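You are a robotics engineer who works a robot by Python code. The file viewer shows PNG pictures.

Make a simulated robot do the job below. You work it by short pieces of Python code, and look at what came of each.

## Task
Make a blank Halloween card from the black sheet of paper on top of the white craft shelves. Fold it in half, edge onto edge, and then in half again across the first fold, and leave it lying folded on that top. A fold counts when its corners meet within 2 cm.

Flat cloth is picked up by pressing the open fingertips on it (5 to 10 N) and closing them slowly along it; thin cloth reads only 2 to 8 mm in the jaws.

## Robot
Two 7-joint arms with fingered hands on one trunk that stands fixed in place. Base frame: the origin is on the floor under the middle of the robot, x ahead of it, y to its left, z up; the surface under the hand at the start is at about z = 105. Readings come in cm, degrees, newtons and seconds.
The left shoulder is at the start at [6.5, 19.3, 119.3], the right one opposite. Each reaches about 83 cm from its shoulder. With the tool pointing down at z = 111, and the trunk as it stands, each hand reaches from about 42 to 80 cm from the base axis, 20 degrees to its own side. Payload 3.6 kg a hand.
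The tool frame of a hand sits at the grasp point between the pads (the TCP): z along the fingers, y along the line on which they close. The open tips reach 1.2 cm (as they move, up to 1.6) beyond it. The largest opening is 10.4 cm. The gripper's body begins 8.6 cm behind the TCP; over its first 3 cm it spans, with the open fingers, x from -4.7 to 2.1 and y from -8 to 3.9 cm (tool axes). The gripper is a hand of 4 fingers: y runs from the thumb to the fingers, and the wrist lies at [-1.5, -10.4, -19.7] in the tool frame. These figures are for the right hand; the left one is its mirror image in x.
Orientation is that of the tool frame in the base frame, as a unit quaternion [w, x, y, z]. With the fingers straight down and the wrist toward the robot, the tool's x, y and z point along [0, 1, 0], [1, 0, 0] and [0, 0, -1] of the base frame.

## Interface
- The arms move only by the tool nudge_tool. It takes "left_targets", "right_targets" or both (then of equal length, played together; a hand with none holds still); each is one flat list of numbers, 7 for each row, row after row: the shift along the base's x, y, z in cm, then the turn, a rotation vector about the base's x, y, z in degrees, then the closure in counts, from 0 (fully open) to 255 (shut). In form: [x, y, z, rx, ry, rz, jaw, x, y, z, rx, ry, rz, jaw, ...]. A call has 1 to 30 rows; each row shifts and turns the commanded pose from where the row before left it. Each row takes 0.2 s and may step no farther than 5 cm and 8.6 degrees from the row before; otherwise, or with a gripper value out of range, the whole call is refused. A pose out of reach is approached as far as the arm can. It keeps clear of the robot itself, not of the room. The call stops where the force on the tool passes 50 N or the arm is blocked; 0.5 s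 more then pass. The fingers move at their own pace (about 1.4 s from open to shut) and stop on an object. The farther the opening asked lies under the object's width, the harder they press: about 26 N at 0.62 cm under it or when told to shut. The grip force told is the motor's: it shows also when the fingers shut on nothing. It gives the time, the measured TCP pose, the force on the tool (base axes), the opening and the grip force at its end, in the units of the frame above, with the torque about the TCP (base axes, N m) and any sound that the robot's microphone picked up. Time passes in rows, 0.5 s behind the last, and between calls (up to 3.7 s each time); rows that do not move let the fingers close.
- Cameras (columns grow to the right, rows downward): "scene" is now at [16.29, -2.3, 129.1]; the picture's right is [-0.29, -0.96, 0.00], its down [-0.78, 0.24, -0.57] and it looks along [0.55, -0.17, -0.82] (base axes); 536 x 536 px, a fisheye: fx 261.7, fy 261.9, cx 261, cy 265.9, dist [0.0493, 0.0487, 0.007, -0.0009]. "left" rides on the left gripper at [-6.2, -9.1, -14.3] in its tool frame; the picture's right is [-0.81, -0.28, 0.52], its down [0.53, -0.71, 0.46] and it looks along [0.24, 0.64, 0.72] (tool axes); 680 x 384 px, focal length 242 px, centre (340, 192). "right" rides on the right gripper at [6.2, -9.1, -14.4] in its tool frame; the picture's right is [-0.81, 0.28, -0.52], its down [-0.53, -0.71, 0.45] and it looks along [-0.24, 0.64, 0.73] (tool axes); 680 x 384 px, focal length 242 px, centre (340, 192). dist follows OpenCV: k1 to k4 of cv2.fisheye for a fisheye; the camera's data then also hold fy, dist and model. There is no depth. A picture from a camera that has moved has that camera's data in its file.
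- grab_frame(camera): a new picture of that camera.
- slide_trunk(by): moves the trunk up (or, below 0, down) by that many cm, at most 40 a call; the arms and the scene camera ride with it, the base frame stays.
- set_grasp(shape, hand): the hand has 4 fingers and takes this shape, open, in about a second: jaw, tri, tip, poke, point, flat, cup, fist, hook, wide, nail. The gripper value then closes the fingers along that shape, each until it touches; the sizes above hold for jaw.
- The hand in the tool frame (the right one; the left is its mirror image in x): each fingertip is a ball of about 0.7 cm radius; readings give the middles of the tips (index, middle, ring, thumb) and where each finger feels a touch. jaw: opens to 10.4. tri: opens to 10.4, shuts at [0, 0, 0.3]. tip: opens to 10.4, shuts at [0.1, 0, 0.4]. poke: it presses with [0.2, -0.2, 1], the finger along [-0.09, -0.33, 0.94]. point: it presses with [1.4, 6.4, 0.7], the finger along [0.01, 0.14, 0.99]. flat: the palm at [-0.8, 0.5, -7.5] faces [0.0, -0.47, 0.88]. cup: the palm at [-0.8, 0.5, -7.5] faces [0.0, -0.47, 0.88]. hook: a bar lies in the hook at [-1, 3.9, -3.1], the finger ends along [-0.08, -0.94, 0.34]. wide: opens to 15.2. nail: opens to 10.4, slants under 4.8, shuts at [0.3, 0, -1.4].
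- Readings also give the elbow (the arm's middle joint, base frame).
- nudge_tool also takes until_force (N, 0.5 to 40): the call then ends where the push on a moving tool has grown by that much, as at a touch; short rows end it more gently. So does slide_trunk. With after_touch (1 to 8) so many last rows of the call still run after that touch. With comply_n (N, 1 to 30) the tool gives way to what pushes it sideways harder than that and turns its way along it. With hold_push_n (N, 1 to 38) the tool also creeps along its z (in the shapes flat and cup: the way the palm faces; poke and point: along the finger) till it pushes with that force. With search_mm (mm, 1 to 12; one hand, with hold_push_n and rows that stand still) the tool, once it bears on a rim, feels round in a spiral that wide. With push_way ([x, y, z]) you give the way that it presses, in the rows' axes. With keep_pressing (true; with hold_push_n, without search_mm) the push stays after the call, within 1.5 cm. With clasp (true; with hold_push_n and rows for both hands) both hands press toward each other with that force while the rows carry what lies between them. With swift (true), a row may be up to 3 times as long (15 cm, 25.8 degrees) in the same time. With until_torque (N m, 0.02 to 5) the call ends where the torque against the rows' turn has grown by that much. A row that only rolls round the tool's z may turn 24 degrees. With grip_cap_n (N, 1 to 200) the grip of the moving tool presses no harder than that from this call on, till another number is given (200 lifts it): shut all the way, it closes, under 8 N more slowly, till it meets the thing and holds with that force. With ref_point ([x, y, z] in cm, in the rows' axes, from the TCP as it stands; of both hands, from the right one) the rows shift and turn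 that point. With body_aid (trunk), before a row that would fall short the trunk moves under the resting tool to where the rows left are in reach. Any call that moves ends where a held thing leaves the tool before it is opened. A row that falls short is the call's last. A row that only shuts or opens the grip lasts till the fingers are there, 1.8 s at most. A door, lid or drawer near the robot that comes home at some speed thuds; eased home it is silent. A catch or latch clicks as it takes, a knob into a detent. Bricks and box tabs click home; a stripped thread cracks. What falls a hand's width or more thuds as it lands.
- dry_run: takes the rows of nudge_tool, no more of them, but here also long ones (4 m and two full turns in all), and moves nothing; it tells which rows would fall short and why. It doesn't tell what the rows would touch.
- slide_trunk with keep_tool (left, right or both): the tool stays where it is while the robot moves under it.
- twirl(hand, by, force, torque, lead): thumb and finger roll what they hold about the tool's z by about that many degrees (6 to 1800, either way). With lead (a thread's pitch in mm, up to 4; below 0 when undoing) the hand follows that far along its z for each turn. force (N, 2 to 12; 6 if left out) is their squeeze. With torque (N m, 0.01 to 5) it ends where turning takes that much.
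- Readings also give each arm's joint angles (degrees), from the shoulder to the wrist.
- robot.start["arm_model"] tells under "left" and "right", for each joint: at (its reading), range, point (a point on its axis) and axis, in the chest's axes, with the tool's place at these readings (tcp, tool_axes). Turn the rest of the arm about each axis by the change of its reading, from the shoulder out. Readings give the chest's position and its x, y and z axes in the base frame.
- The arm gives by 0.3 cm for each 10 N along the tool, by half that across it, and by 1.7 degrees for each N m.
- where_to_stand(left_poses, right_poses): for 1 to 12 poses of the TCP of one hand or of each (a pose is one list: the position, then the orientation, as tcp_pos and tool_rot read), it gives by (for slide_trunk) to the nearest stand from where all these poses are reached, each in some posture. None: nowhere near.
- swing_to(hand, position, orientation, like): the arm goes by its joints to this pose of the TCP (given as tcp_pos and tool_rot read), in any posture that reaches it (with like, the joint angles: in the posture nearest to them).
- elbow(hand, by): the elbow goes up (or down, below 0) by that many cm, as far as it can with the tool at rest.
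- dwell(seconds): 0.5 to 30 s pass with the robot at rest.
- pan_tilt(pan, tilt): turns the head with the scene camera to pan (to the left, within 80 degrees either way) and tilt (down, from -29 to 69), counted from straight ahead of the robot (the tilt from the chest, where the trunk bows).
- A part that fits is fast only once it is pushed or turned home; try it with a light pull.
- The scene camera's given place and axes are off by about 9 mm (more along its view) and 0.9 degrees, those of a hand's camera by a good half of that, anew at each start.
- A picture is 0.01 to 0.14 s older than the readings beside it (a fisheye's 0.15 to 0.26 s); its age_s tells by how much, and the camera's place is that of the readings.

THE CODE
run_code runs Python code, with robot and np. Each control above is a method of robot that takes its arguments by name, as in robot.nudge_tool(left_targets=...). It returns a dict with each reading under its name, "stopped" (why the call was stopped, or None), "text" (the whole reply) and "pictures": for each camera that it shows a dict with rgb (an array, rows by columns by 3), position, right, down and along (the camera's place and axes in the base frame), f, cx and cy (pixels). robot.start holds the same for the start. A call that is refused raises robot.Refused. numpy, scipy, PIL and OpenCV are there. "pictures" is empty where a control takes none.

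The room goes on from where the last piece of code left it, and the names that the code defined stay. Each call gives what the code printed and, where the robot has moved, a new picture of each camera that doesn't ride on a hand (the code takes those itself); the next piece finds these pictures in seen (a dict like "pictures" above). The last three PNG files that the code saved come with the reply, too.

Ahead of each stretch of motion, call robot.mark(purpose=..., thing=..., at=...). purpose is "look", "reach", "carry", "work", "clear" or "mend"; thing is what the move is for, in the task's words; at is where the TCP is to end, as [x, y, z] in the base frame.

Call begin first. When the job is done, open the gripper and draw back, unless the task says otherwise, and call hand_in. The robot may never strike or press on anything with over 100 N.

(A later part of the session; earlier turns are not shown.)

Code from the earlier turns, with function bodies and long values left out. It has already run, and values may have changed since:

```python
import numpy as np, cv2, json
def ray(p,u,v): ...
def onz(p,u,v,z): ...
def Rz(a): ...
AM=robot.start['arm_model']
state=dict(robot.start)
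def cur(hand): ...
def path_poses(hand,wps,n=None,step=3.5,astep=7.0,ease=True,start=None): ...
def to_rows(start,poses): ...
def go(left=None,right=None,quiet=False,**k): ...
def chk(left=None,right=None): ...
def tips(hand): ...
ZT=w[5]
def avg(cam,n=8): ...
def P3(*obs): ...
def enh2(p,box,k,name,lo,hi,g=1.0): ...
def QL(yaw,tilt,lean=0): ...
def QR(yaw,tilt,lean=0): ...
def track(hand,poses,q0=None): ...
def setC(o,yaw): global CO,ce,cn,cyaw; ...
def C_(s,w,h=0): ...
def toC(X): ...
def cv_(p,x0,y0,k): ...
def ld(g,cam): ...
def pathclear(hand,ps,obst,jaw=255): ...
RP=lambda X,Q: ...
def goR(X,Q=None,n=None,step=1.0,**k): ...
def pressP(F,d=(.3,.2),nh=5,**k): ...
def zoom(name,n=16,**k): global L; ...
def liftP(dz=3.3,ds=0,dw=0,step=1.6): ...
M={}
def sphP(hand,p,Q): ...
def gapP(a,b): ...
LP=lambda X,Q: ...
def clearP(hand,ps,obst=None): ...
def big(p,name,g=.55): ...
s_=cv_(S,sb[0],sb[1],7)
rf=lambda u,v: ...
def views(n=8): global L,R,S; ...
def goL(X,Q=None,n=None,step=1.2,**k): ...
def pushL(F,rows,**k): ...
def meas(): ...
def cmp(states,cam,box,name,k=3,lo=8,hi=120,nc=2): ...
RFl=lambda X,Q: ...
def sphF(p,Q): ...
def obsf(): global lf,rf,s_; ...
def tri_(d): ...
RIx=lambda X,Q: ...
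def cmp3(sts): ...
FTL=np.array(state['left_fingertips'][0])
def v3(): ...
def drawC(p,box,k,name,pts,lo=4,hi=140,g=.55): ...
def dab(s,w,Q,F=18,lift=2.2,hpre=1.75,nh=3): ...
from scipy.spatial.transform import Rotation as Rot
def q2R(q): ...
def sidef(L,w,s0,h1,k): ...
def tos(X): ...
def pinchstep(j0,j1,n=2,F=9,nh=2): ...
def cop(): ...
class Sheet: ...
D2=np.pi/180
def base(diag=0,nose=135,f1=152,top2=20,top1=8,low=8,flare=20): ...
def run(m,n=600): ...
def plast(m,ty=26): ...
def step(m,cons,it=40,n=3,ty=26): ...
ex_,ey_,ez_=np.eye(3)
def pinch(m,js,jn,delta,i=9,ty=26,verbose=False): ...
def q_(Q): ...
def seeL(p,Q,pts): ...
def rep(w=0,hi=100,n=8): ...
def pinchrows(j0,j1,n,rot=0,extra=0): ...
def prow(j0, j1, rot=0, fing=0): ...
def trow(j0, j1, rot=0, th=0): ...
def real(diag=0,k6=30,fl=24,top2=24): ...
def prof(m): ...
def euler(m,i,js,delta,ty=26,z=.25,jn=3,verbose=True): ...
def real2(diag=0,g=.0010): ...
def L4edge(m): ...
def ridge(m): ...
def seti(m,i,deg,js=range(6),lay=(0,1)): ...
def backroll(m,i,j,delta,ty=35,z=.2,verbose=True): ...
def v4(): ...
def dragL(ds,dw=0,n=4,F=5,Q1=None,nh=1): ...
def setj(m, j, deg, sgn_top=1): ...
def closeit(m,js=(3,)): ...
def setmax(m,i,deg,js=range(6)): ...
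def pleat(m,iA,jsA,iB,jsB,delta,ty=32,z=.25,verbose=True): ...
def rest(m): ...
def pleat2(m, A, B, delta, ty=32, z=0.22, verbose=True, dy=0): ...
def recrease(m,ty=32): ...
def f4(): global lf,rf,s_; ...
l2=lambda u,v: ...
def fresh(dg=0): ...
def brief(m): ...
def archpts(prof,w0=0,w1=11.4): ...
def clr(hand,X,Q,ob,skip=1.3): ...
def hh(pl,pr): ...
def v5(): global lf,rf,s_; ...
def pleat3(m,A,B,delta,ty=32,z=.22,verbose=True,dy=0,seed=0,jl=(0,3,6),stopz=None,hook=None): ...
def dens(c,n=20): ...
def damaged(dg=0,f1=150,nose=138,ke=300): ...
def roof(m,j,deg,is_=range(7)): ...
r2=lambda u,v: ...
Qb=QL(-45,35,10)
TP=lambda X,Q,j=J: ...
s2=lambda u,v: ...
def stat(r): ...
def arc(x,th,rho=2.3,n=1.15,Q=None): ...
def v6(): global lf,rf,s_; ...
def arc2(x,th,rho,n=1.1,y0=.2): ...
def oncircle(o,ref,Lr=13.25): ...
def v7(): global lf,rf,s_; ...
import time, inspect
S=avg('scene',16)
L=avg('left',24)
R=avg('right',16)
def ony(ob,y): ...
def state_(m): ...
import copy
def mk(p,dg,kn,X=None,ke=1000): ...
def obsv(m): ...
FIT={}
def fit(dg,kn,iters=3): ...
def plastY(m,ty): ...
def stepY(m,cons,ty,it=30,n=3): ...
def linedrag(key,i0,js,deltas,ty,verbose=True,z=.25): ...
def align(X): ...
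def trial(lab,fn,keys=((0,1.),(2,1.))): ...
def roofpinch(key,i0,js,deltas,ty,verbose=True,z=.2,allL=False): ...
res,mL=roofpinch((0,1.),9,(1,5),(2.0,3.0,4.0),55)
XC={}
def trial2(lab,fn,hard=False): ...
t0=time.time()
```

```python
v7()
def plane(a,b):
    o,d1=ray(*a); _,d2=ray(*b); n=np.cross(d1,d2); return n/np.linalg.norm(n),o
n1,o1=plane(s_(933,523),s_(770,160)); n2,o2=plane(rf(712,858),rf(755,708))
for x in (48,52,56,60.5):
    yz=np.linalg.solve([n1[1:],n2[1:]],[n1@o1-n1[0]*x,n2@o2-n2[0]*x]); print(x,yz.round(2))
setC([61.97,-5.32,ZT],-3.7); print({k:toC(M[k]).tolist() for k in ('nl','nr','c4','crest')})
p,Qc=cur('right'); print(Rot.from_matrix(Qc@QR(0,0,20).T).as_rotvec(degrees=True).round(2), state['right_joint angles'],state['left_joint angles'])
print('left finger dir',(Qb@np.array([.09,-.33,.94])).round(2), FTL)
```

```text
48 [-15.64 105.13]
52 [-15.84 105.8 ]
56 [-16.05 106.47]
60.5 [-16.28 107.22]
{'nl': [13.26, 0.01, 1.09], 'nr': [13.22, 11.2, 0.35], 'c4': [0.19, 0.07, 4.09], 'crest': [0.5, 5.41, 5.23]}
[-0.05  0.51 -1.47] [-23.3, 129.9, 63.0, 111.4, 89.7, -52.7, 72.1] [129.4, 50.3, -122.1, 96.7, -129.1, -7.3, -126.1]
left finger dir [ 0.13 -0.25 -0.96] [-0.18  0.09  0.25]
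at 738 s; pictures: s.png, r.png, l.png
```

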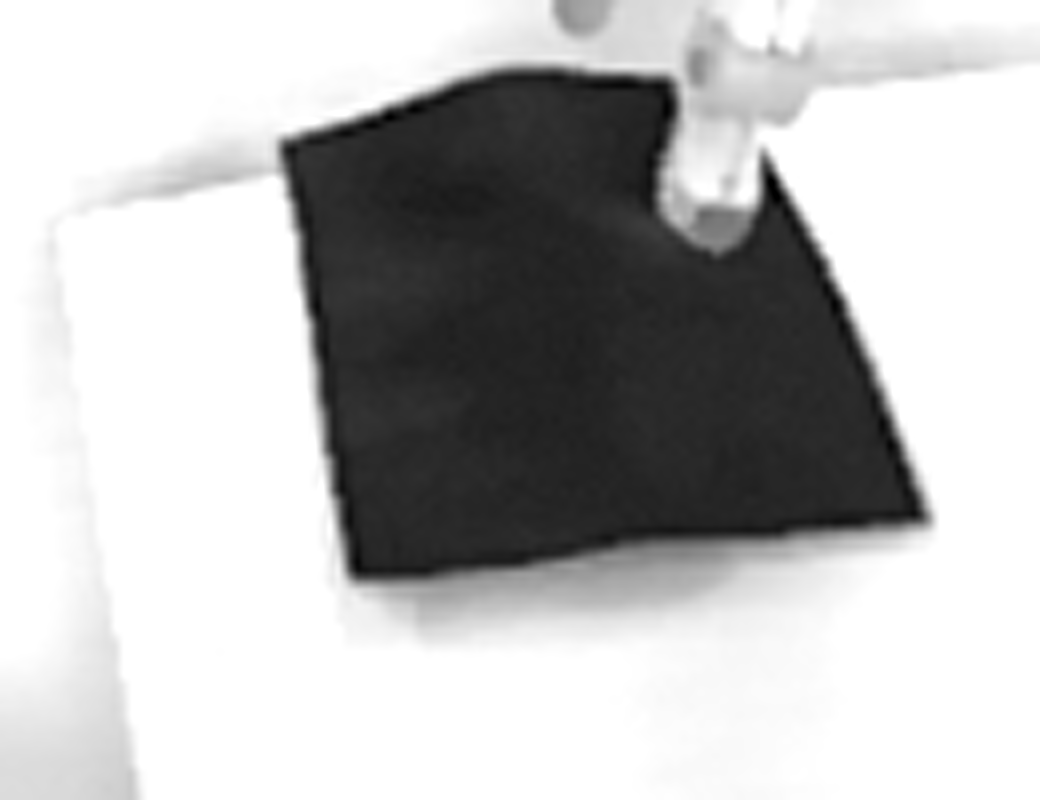

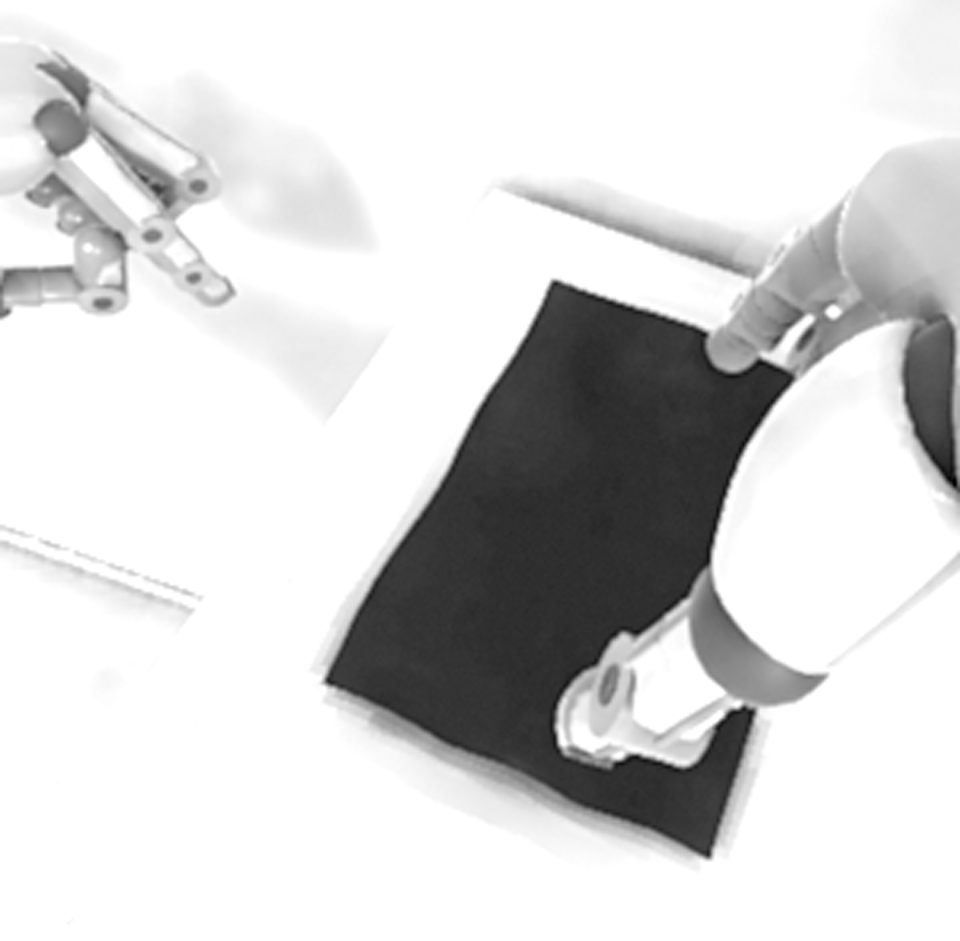

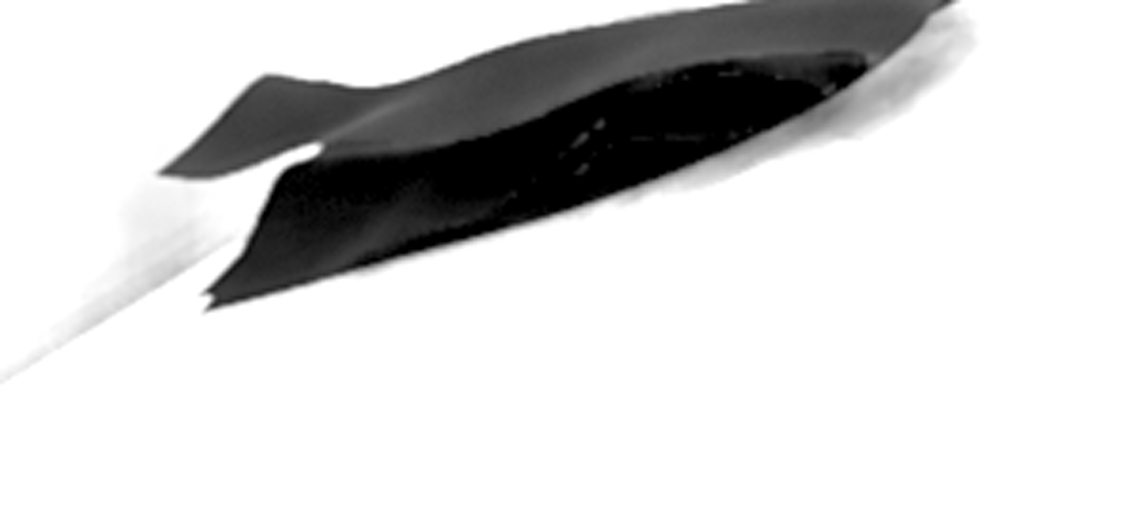

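```python
print(AM['left']['range'],AM['right']['range'])
for a in ((-45,35,10),(-45,45,15),(-45,45,22),(-55,48,15),(-50,50,20),(-40,42,25),(-60,50,10)):
    Q=QL(*a); d=Q@np.array([.09,-.33,.94])
    ps=[LP(X,Q)[:2] for X in ([58,8,106],[55.5,6,110],[54.5,3,106],[50,1,102.9],[55,1,102.9],[61.5,1,102.9])]
    tr=track('left',ps); C,Rr=sphP('left',*ps[3]); 
    print(a,d.round(2),np.degrees(np.arctan2(-d[1],-d[2])).round(),[t[1] for t in tr],tr[3][0],tr[5][0],'maxx',(sphP('left',*ps[5])[0][:,0]+Rr).max().round(1))
```

```text
[[-66.0, 170.0], [-23.0, 147.0], [-147.0, 147.0], [2.0, 144.0], [-164.0, 164.0], [-115.0, 115.0], [-172.0, 172.0]] [[-66.0, 170.0], [-23.0, 147.0], [-147.0, 147.0], [2.0, 144.0], [-164.0, 164.0], [-115.0, 115.0], [-172.0, 172.0]]
(-45, 35, 10) [ 0.13 -0.25 -0.96] 14.0 [0.0, 0.0, 0.0, 0.0, 0.0, 0.0] [ 110.   57.  -94.  127. -159.   25. -105.] [ 121.   43. -107.   99. -149.    7. -108.] maxx 65.1
(-45, 45, 15) [ 0.2  -0.41 -0.89] 25.0 [0.01, 0.2, 1.36, 3.32, 1.74, 0.0] [ 145.   43. -147.  118.  -72.  -34. -172.] [ 140.   31. -145.  100.  -64.  -35. -170.] maxx 64.7
(-45, 45, 22) [ 0.13 -0.48 -0.87] 29.0 [0.0, 0.0, 0.0, 0.0, 0.0, 0.0] [  73.   55.  -60.  126. -159.   20. -112.] [  97.   46.  -81.   98. -147.    5. -115.] maxx 65.1
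(-55, 48, 15) [ 0.16 -0.47 -0.87] 29.0 [0.0, 0.0, 0.0, 0.0, 0.0, 0.0] [  81.   57.  -70.  120. -139.    6. -137.] [ 109.   45.  -99.   91. -140.  -13. -122.] maxx 65.3
(-50, 50, 20) [ 0.17 -0.52 -0.84] 32.0 [0.0, 0.01, 0.01, 1.56, 0.0, 0.0] [ 141.   43. -147.  119.  -73.  -42. -172.] [ 137.   31. -145.   95.  -76.  -41. -156.] maxx 65.0
(-40, 42, 25) [ 0.1  -0.48 -0.87] 29.0 [0.01, 0.0, 0.82, 2.67, 1.0, 0.0] [ 145.   42. -147.  121.  -61.  -35. -172.] [ 140.   32. -144.  101.  -58.  -32. -165.] maxx 65.0
(-60, 50, 10) [ 0.2  -0.47 -0.86] 29.0 [0.0, 0.0, 0.0, 0.0, 0.0, 0.0] [  95.   59.  -86.  117. -124.   -5. -153.] [ 115.   43. -109.   87. -135.  -23. -129.] maxx 65.2
at 738 s; pictures: none, as the robot has not moved
```

```python
J=50; Qh=Rot.from_rotvec([0,1.2,0],degrees=True).as_matrix()@QR(-3.6,0,20); Qn=QL(-55,46,13)
wr=[TP(C_(8.2,8.6,7.0),Qh,J),TP(C_(7.9,9.1,4.9),Qh,J),TP(C_(7.4,9.2,3.1),Qh,J),TP(C_(7.1,9.2,1.6),Qh,J)]
sr,pr=path_poses('right',wr,n=11); rr=to_rows(sr,pr)
for x in rr: x[6]=J
sl,pl=path_poses('left',[LP([57.5,10.8,108.3],Qn)],n=11); rl=to_rows(sl,pl)
# whole later path of the left hand, checked only
ql=[LP([54.8,4.5,109],Qn),LP([54.6,3.0,105.5],Qn),LP([54.6,1.2,102.9],Qn),LP([49.5,1.0,102.9],Qn),LP([62,1.0,102.9],Qn)]
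s2,p2=path_poses('left',[LP([57.5,10.8,108.3],Qn)]+ql,n=28,ease=False); print(chk(left=to_rows(s2,p2))[:300])
prE=TP([55.0,-1.0,ZT+1],Rz(3.6)@Qh,J); print([hh(a,prE) for a in p2])
s3,p3=path_poses('right',wr+[prE],n=24,ease=False); print(chk(right=to_rows(s3,p3))[:300], track('right',[x[:2] for x in p3])[-1])
t=chk(left=rl,right=rr); print(t,[hh(a,b) for a,b in zip(pl,pr)])
```

```text
every row is in reach
left fingertips at the last pose, as now bent (base frame): [[61.9, 1.2, 102.9], [61.2, 5.3, 105.8], [62.1, 6.9, 105.7], [60.2, 4.1, 105.8]]
[10.5, 10.4, 10.3, 10.3, 10.3, 10.2, 9.4, 7.9, 6.2, 4.7, 3.9, 3.1, 2.3, 1.8, 1.6, 1.5, 2.3, 3.4, 3.6, 3.6, 3.5, 3.4, 3.3, 2.4, 1.5, 1.2, 2.7, 4.5]
every row is in reach
right fingertips at the last pose, as now bent (base frame): [[60.0, -1.1, 105.9], [54.8, -3.7, 110.5], [54.5, -5.5, 110.7], [50.1, -1.2, 106.1]] (array([-34., 147.,  64., 108.,  76., -48.,  91.]), 0.0)
every row is in reach
left fingertips at the last pose, as now bent (base frame): [[57.4, 11.0, 108.3], [56.7, 15.1, 111.2], [57.6, 16.7, 111.1], [55.7, 13.9, 111.2]]
right fingertips at the last pose, as now bent (base frame): [[59.2, -14.5, 106.5], [53.9, -16.8, 111.0], [53.4, -18.5, 111.2], [49.3, -13.9, 106.7]] [22.1, 22.6, 23.1, 23.2, 23.1, 23.0, 22.9, 22.8, 22.9, 23.0, 23.1]
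at 738 s; pictures: scene
```

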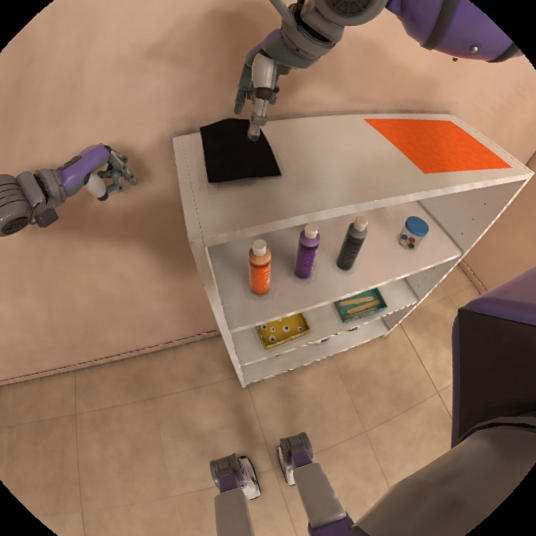

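```python
robot.mark(purpose='reach',thing='black paper: hold beside the first fold',at=[float(x) for x in wr[-1][0]])
r=go(left=rl,right=rr,quiet=True); stat(r); print([toC(t).tolist() for t in tips('right')[[0,3]]])
views(8); enh2(S,(165,110,295,210),8,'s.png',6,110,.65); enh2(R,(120,60,450,384),3,'r.png',3,90,.6); big(L,'l.png')
```

```text
741.6 None L [ 57.47  10.96 108.44] [0.6, 0.0, 0.2] R [[59.33, -14.39, 106.48], [49.48, -13.94, 106.74]] [-0.4, -0.6, 0.7]
[[2.05, 9.22, 1.71], [11.91, 9.4, 1.97]]
at 742 s; pictures: scene, s.png, r.png, l.png
```

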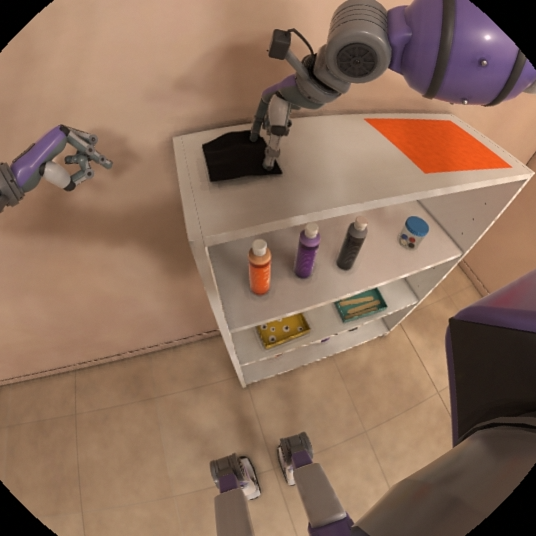

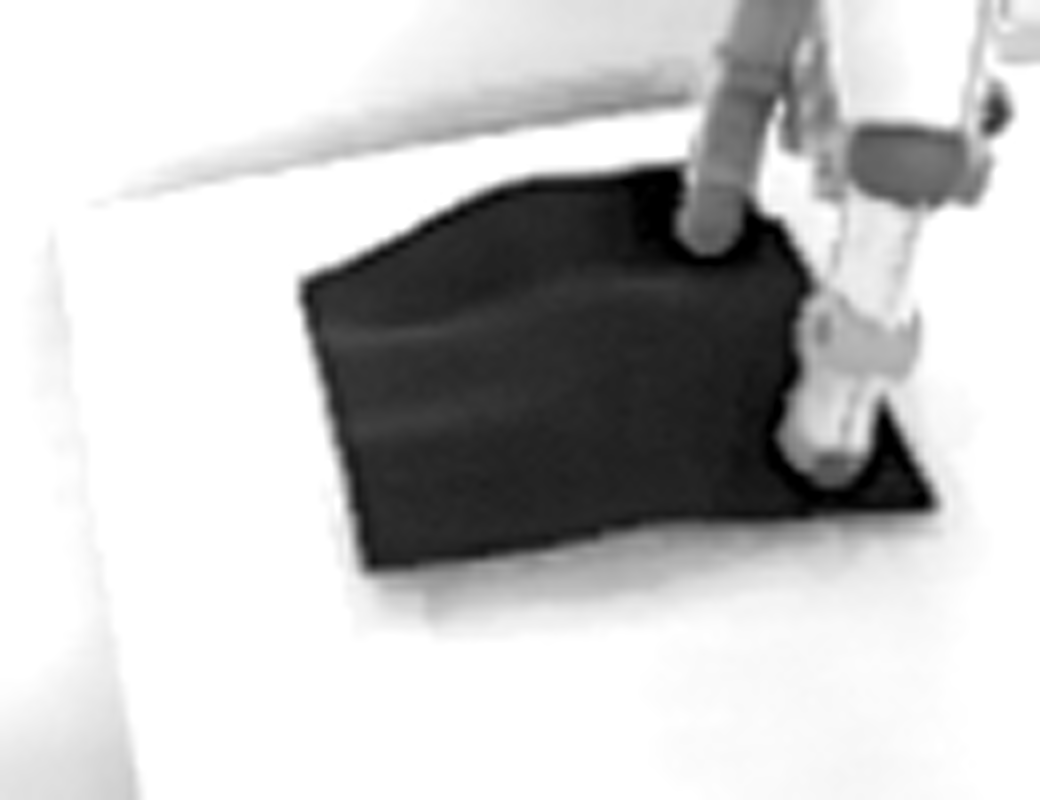

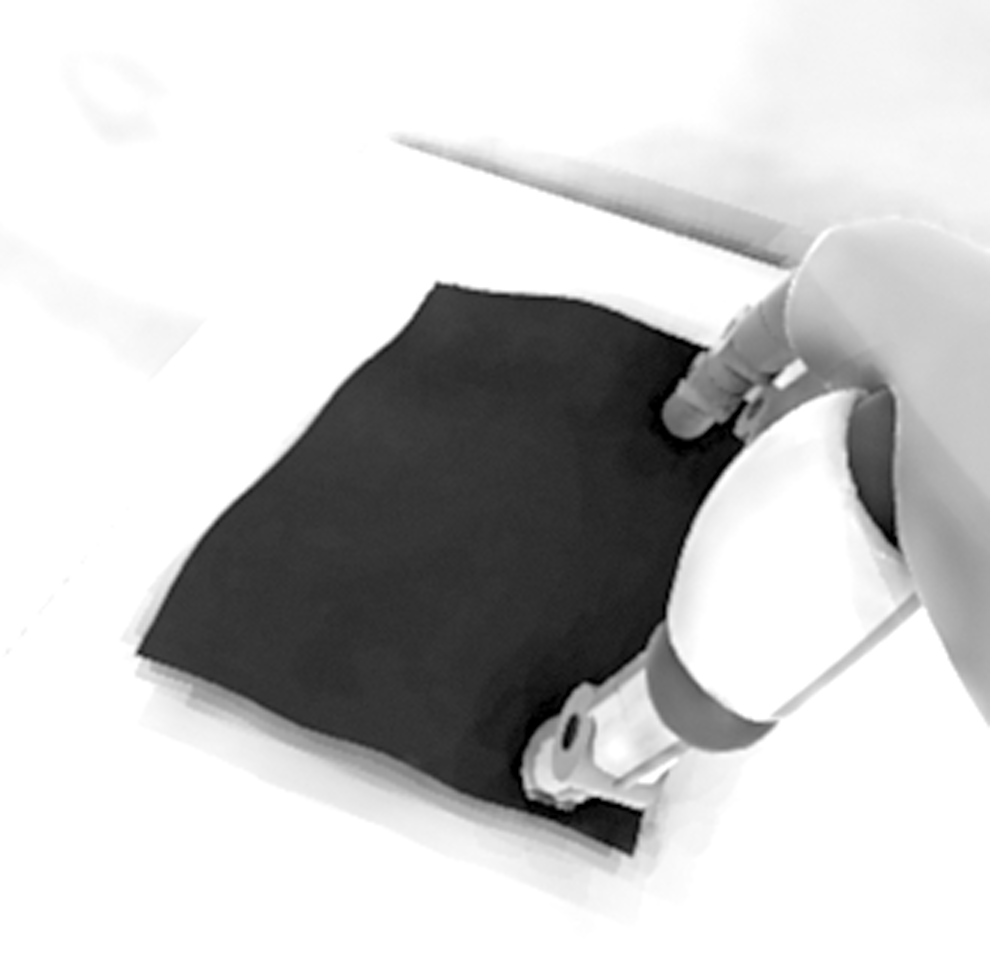

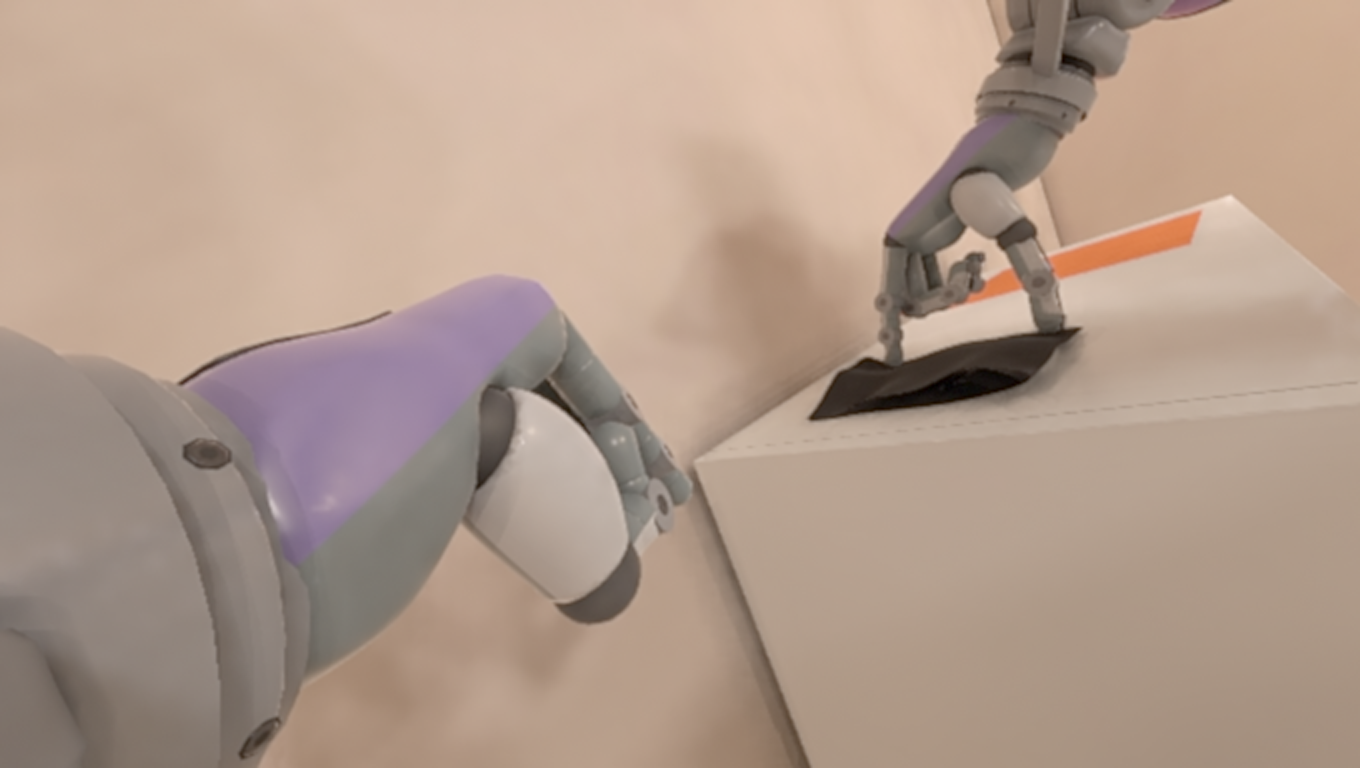

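```python
L=avg('left',16); enh2(L,(390,145,560,225),8,'l.png',2,70,.6)
s_=cv_(S,165,110,8); rf=cv_(R,120,60,3); lf=cv_(L,390,145,8)
tri_({'c4':(s_(299,284),rf(437,282),(L,404.5,209.5)),'nl':(s_(366,573),rf(137,655)),'nr':(s_(938,508),rf(634,856),(L,541,163.5))})
enh2(S,(190,120,290,190),11,'s.png',4,40,.9)
```

```text
c4 [ 62.27  -5.33 105.06] [-0.3  -0.01  0.29] [0.04, 0.05, 0.02]
nl [ 48.93  -4.71 105.84] [13.05  0.23  1.07] [0.06, 0.06]
nr [ 48.33 -15.85 105.15] [12.94 11.39  0.38] [0.0, 0.11, 0.11]
at 742 s; pictures: l.png, s.png
```

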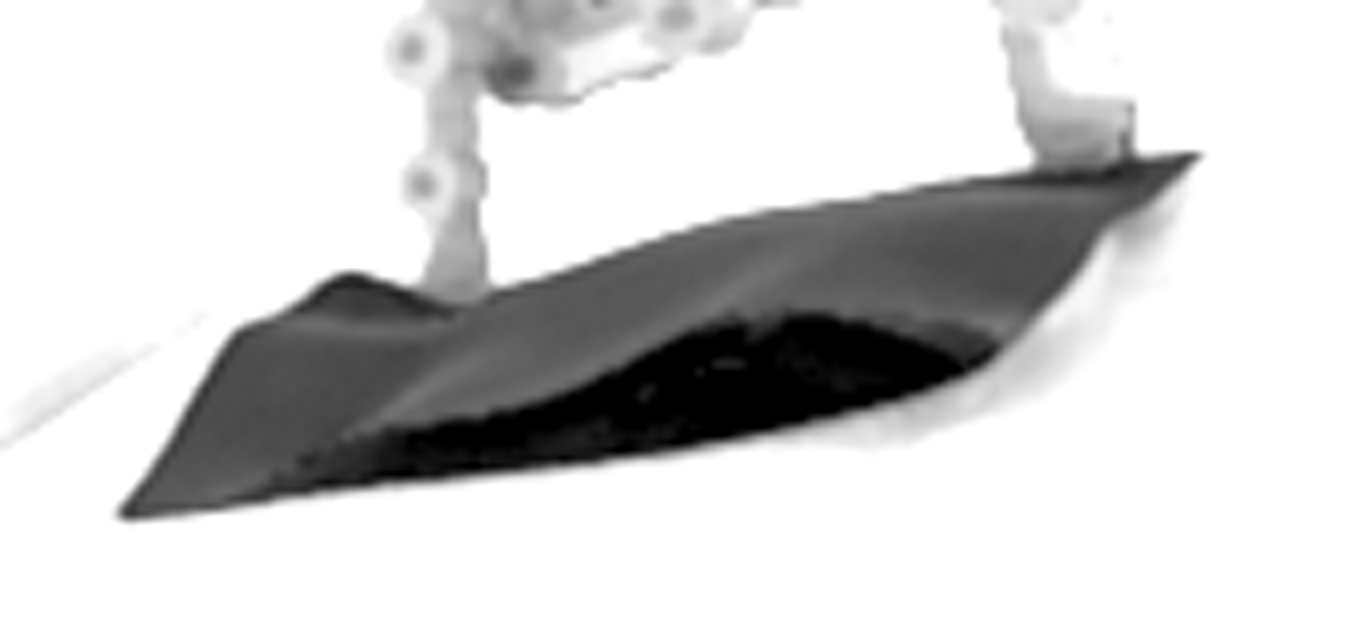

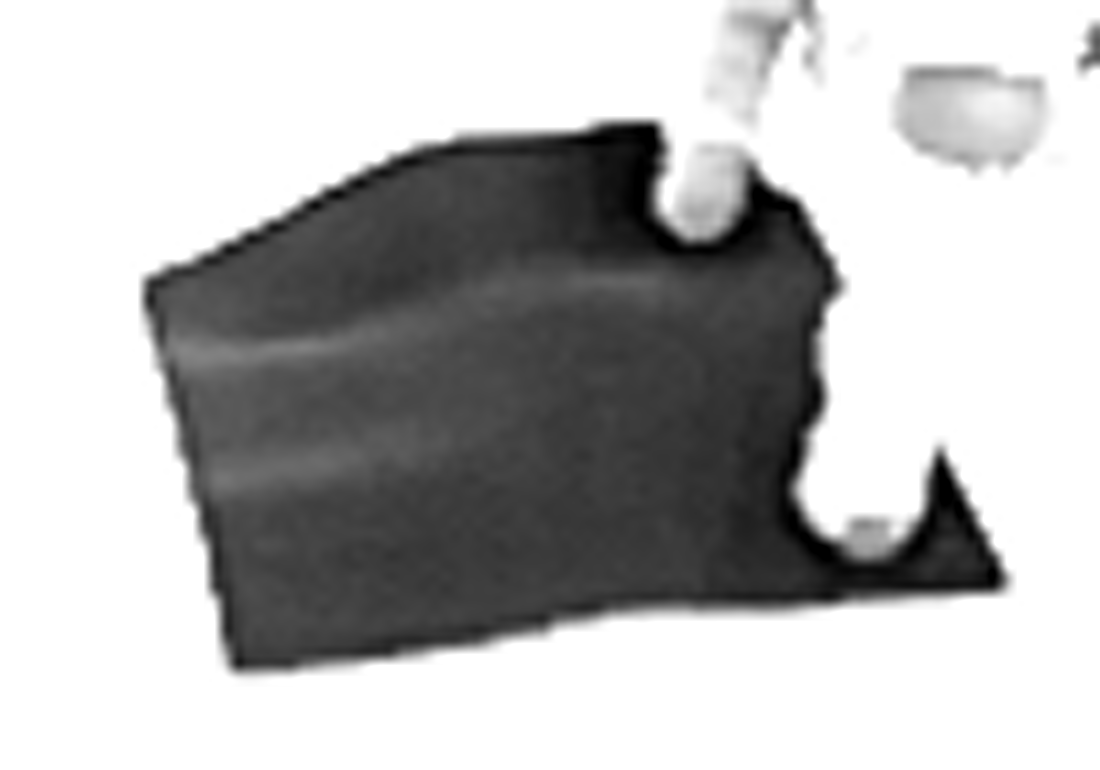

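```python
robot.mark(purpose='work',thing='black paper: hold it shut',at=[float(x) for x in cur('right')[0]-[0,0,.8]])
r=go(right=[[0,0,-.4,0,.3,0,J],[0,0,-.25,0,0,0,J],[0,0,-.1,0,0,0,J]]+[[0,0,0,0,0,0,J]]*3,hold_push_n=11,push_way=[0,0,-1],keep_pressing=True,quiet=True)
stat(r); print(state['right_fingertips'],state['right_mean force'],state['right_ft_torque'],state['right_finger_gap'],[toC(t).tolist() for t in tips('right')[[0,3]]])
def v8():
    global s_,lf,rf
    views(10); enh2(S,(165,110,295,210),8,'s.png',6,110,.65); enh2(R,(120,60,450,384),3,'r.png',3,90,.6); enh2(L,(390,145,560,225),8,'l.png',2,70,.6)
    s_=cv_(S,165,110,8); rf=cv_(R,120,60,3); lf=cv_(L,390,145,8)
v8()
```

```text
743.3 None L [ 57.33  10.89 108.37] [-0.2, 0.5, -0.2] R [[59.49, -14.44, 105.77], [49.45, -13.92, 106.01]] [-1.2, -1.2, 11.1]
[[-0.08, 5.02, 0.44], [-0.91, -0.38, -4.69], [-2.48, -0.66, -5.5], [-0.07, -5.04, 0.23]] [-0.91, -0.94, 12.01] [-0.03, -0.4, -0.06] 8.21 [[1.88, 9.26, 0.99], [11.94, 9.39, 1.24]]
at 743 s; pictures: scene, s.png, r.png, l.png
```

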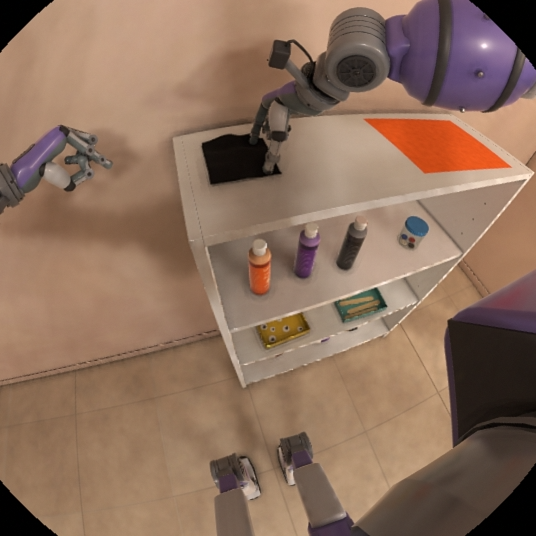

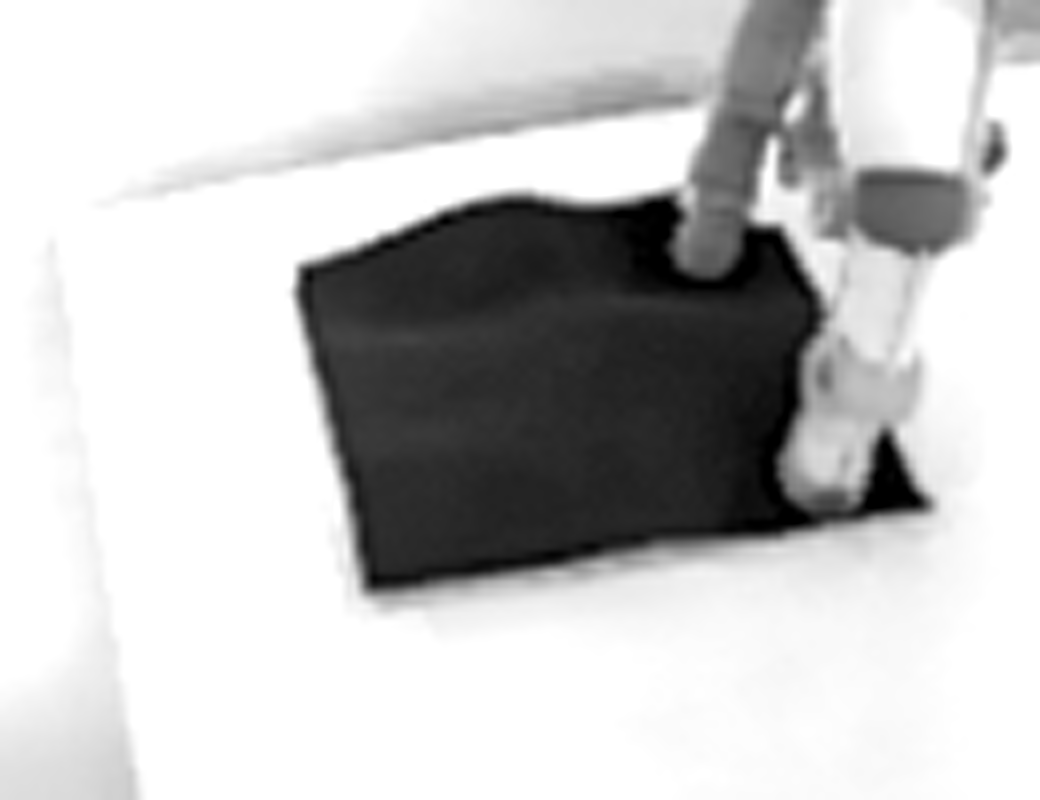

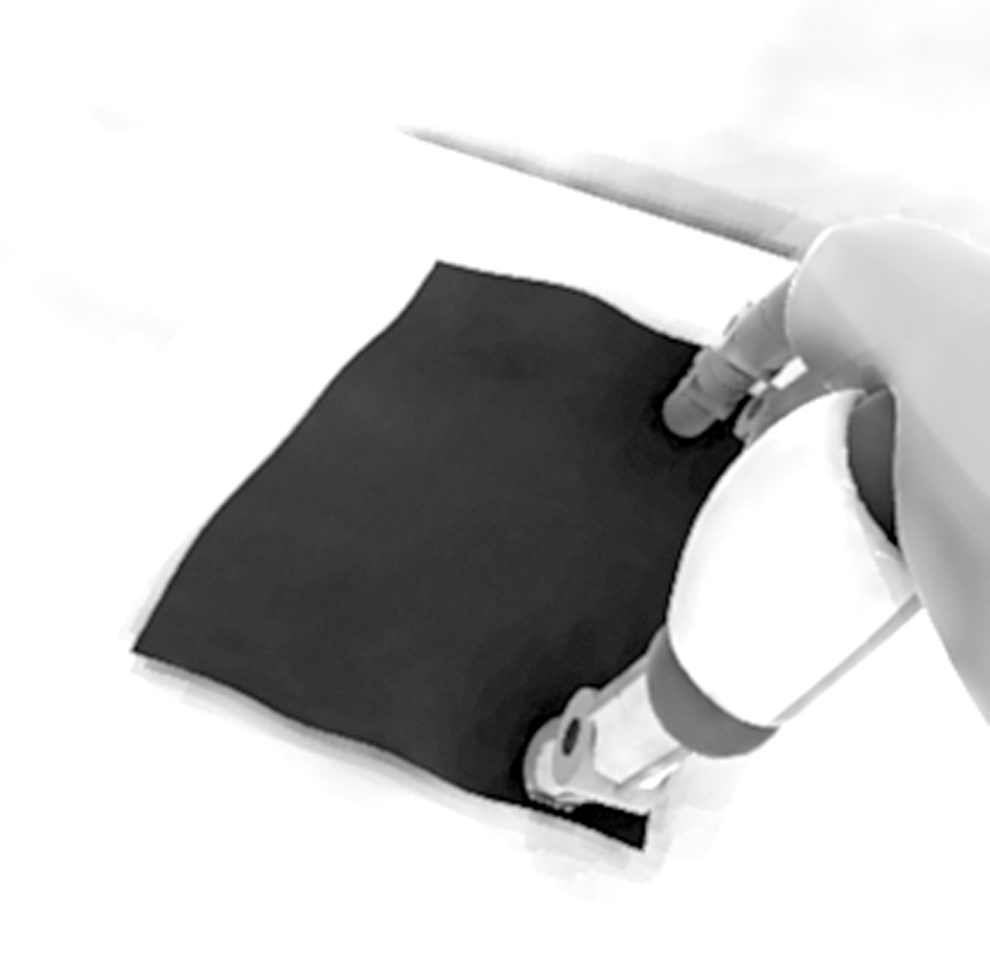

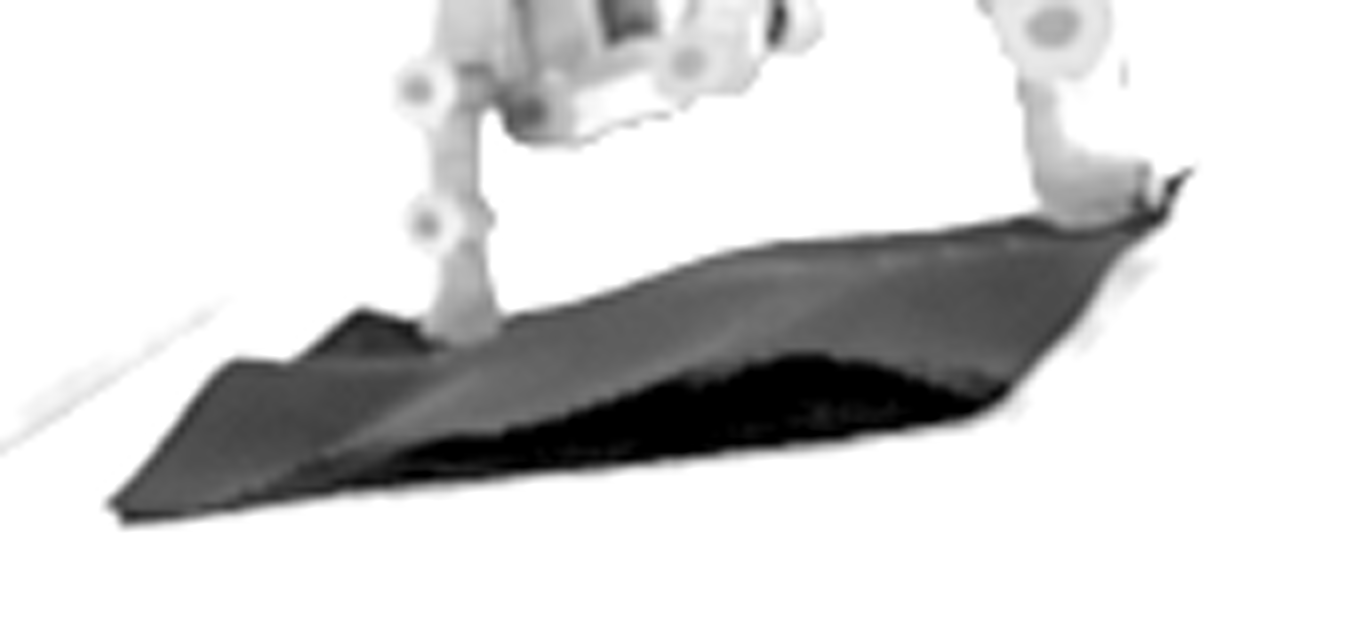

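```python
tri_({'c4':(s_(300,268),rf(437,261),lf(108,502)),'nl':(s_(367,592),rf(131,652),lf(1003,398)),'nr':(s_(935,506),rf(644,851),lf(1194,168))})
print([onz(*s_(781,229),ZT+h).round(2).tolist() for h in (.1,.3,.6,1.)],[np.linalg.norm(onz(*s_(781,229),ZT+h)-M['nr']).round(2) for h in (.1,.3,.6,1.)])
Sc=[(367,592),(450,583),(540,570),(620,547),(700,536),(780,530)]
Rc=[(131,652),(210,677),(290,718),(380,750),(470,793),(530,808),(644,851)]
for q in Sc:
    best=min(((sum(P3(s_(*q),rf(*u))[1]),tuple(u)) for u in dens(Rc,15)))
    X,e=P3(s_(*q),rf(*best[1])); print(q,np.round(best[1]),(X-[0,0,ZT]).round(2),e)
print('edge',[onz(*o,ZT).round(2).tolist() for o in (s_(60,260),s_(100,540),s_(140,790))])
```

```text
c4 [ 62.36  -5.42 105.45] [-0.4   0.07  0.68] [0.06, 0.05, 0.01]
nl [ 49.13  -4.66 105.25] [12.86  0.17  0.48] [0.08, 0.11, 0.13]
nr [ 48.52 -15.93 105.01] [12.74 11.46  0.24] [0.04, 0.19, 0.16]
[[61.08, -16.8, 104.87], [60.71, -16.68, 105.07], [60.14, -16.49, 105.37], [59.39, -16.25, 105.77]] [12.59, 12.21, 11.65, 10.91]
(367, 592) [136. 654.] [49.02 -4.73  0.51] [0.0, 0.0]
(450, 583) [210. 677.] [49.03 -6.28  0.33] [0.03, 0.03]
(540, 570) [285. 715.] [48.77 -8.03  0.34] [0.02, 0.02]
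(620, 547) [350. 739.] [48.64 -9.55  0.61] [0.01, 0.01]
(700, 536) [422. 770.] [ 48.51 -11.12   0.58] [0.02, 0.02]
(780, 530) [490. 798.] [ 48.39 -12.64   0.47] [0.02, 0.02]
edge [[66.8, 0.15, 104.77], [53.65, 0.12, 104.77], [45.5, 0.1, 104.77]]
at 743 s; pictures: none, as the robot has not moved
```

```python
p,Qc=cur('right'); X0=np.array([55.0,-16.33,ZT]); ref=X0-p
n=13; u=np.arange(n+1)/n; u=.5*u+.5*(3*u*u-2*u**3); du=np.diff(u)
D=np.array([0.2,13.25,0]); rv=np.array([0,-.8,3.5])
rows=[list(D*x)+list(rv*x)+[J] for x in du]
t=chk(right=rows); print(t[:60])
if t.startswith('every row'):
    robot.mark(purpose='carry',thing='black paper: bend line onto the side edge',at=[float(x) for x in p+D])
    r=go(right=rows+[[0,0,0,0,0,0,J]]*3,ref_point=list(ref),hold_push_n=11,push_way=[0,0,-1],keep_pressing=True,quiet=True); stat(r)
    print(state['right_fingertips'],state['right_mean force'],state['right_ft_torque'],state['right_joint angles'])
def v9():
    global s_,lf,rf
    views(10); enh2(S,(115,110,245,220),8,'s.png',6,130,.65); enh2(R,(120,60,450,384),3,'r.png',3,170,.6); enh2(L,(340,110,660,350),4,'l.png',2,130,.6)
    s_=cv_(S,115,110,8); rf=cv_(R,120,60,3); lf=cv_(L,340,110,4)
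v9()
```

```text
every row is in reach
right fingertips at the last pose, as 
747.1 None L [ 57.33  10.87 108.38] [0.2, -0.7, 0.5] R [[59.41, -0.98, 105.74], [49.43, -1.04, 105.87]] [-1.1, -2.4, 11.6]
[[0.01, 4.92, 0.46], [-0.91, -0.38, -4.69], [-2.48, -0.66, -5.5], [-0.05, -5.06, 0.28]] [-1.11, -2.43, 10.96] [-0.01, -0.13, 0.0] [-32.4, 147.2, 61.7, 110.4, 72.9, -46.7, 95.5]
at 747 s; pictures: scene, s.png, r.png, l.png
```

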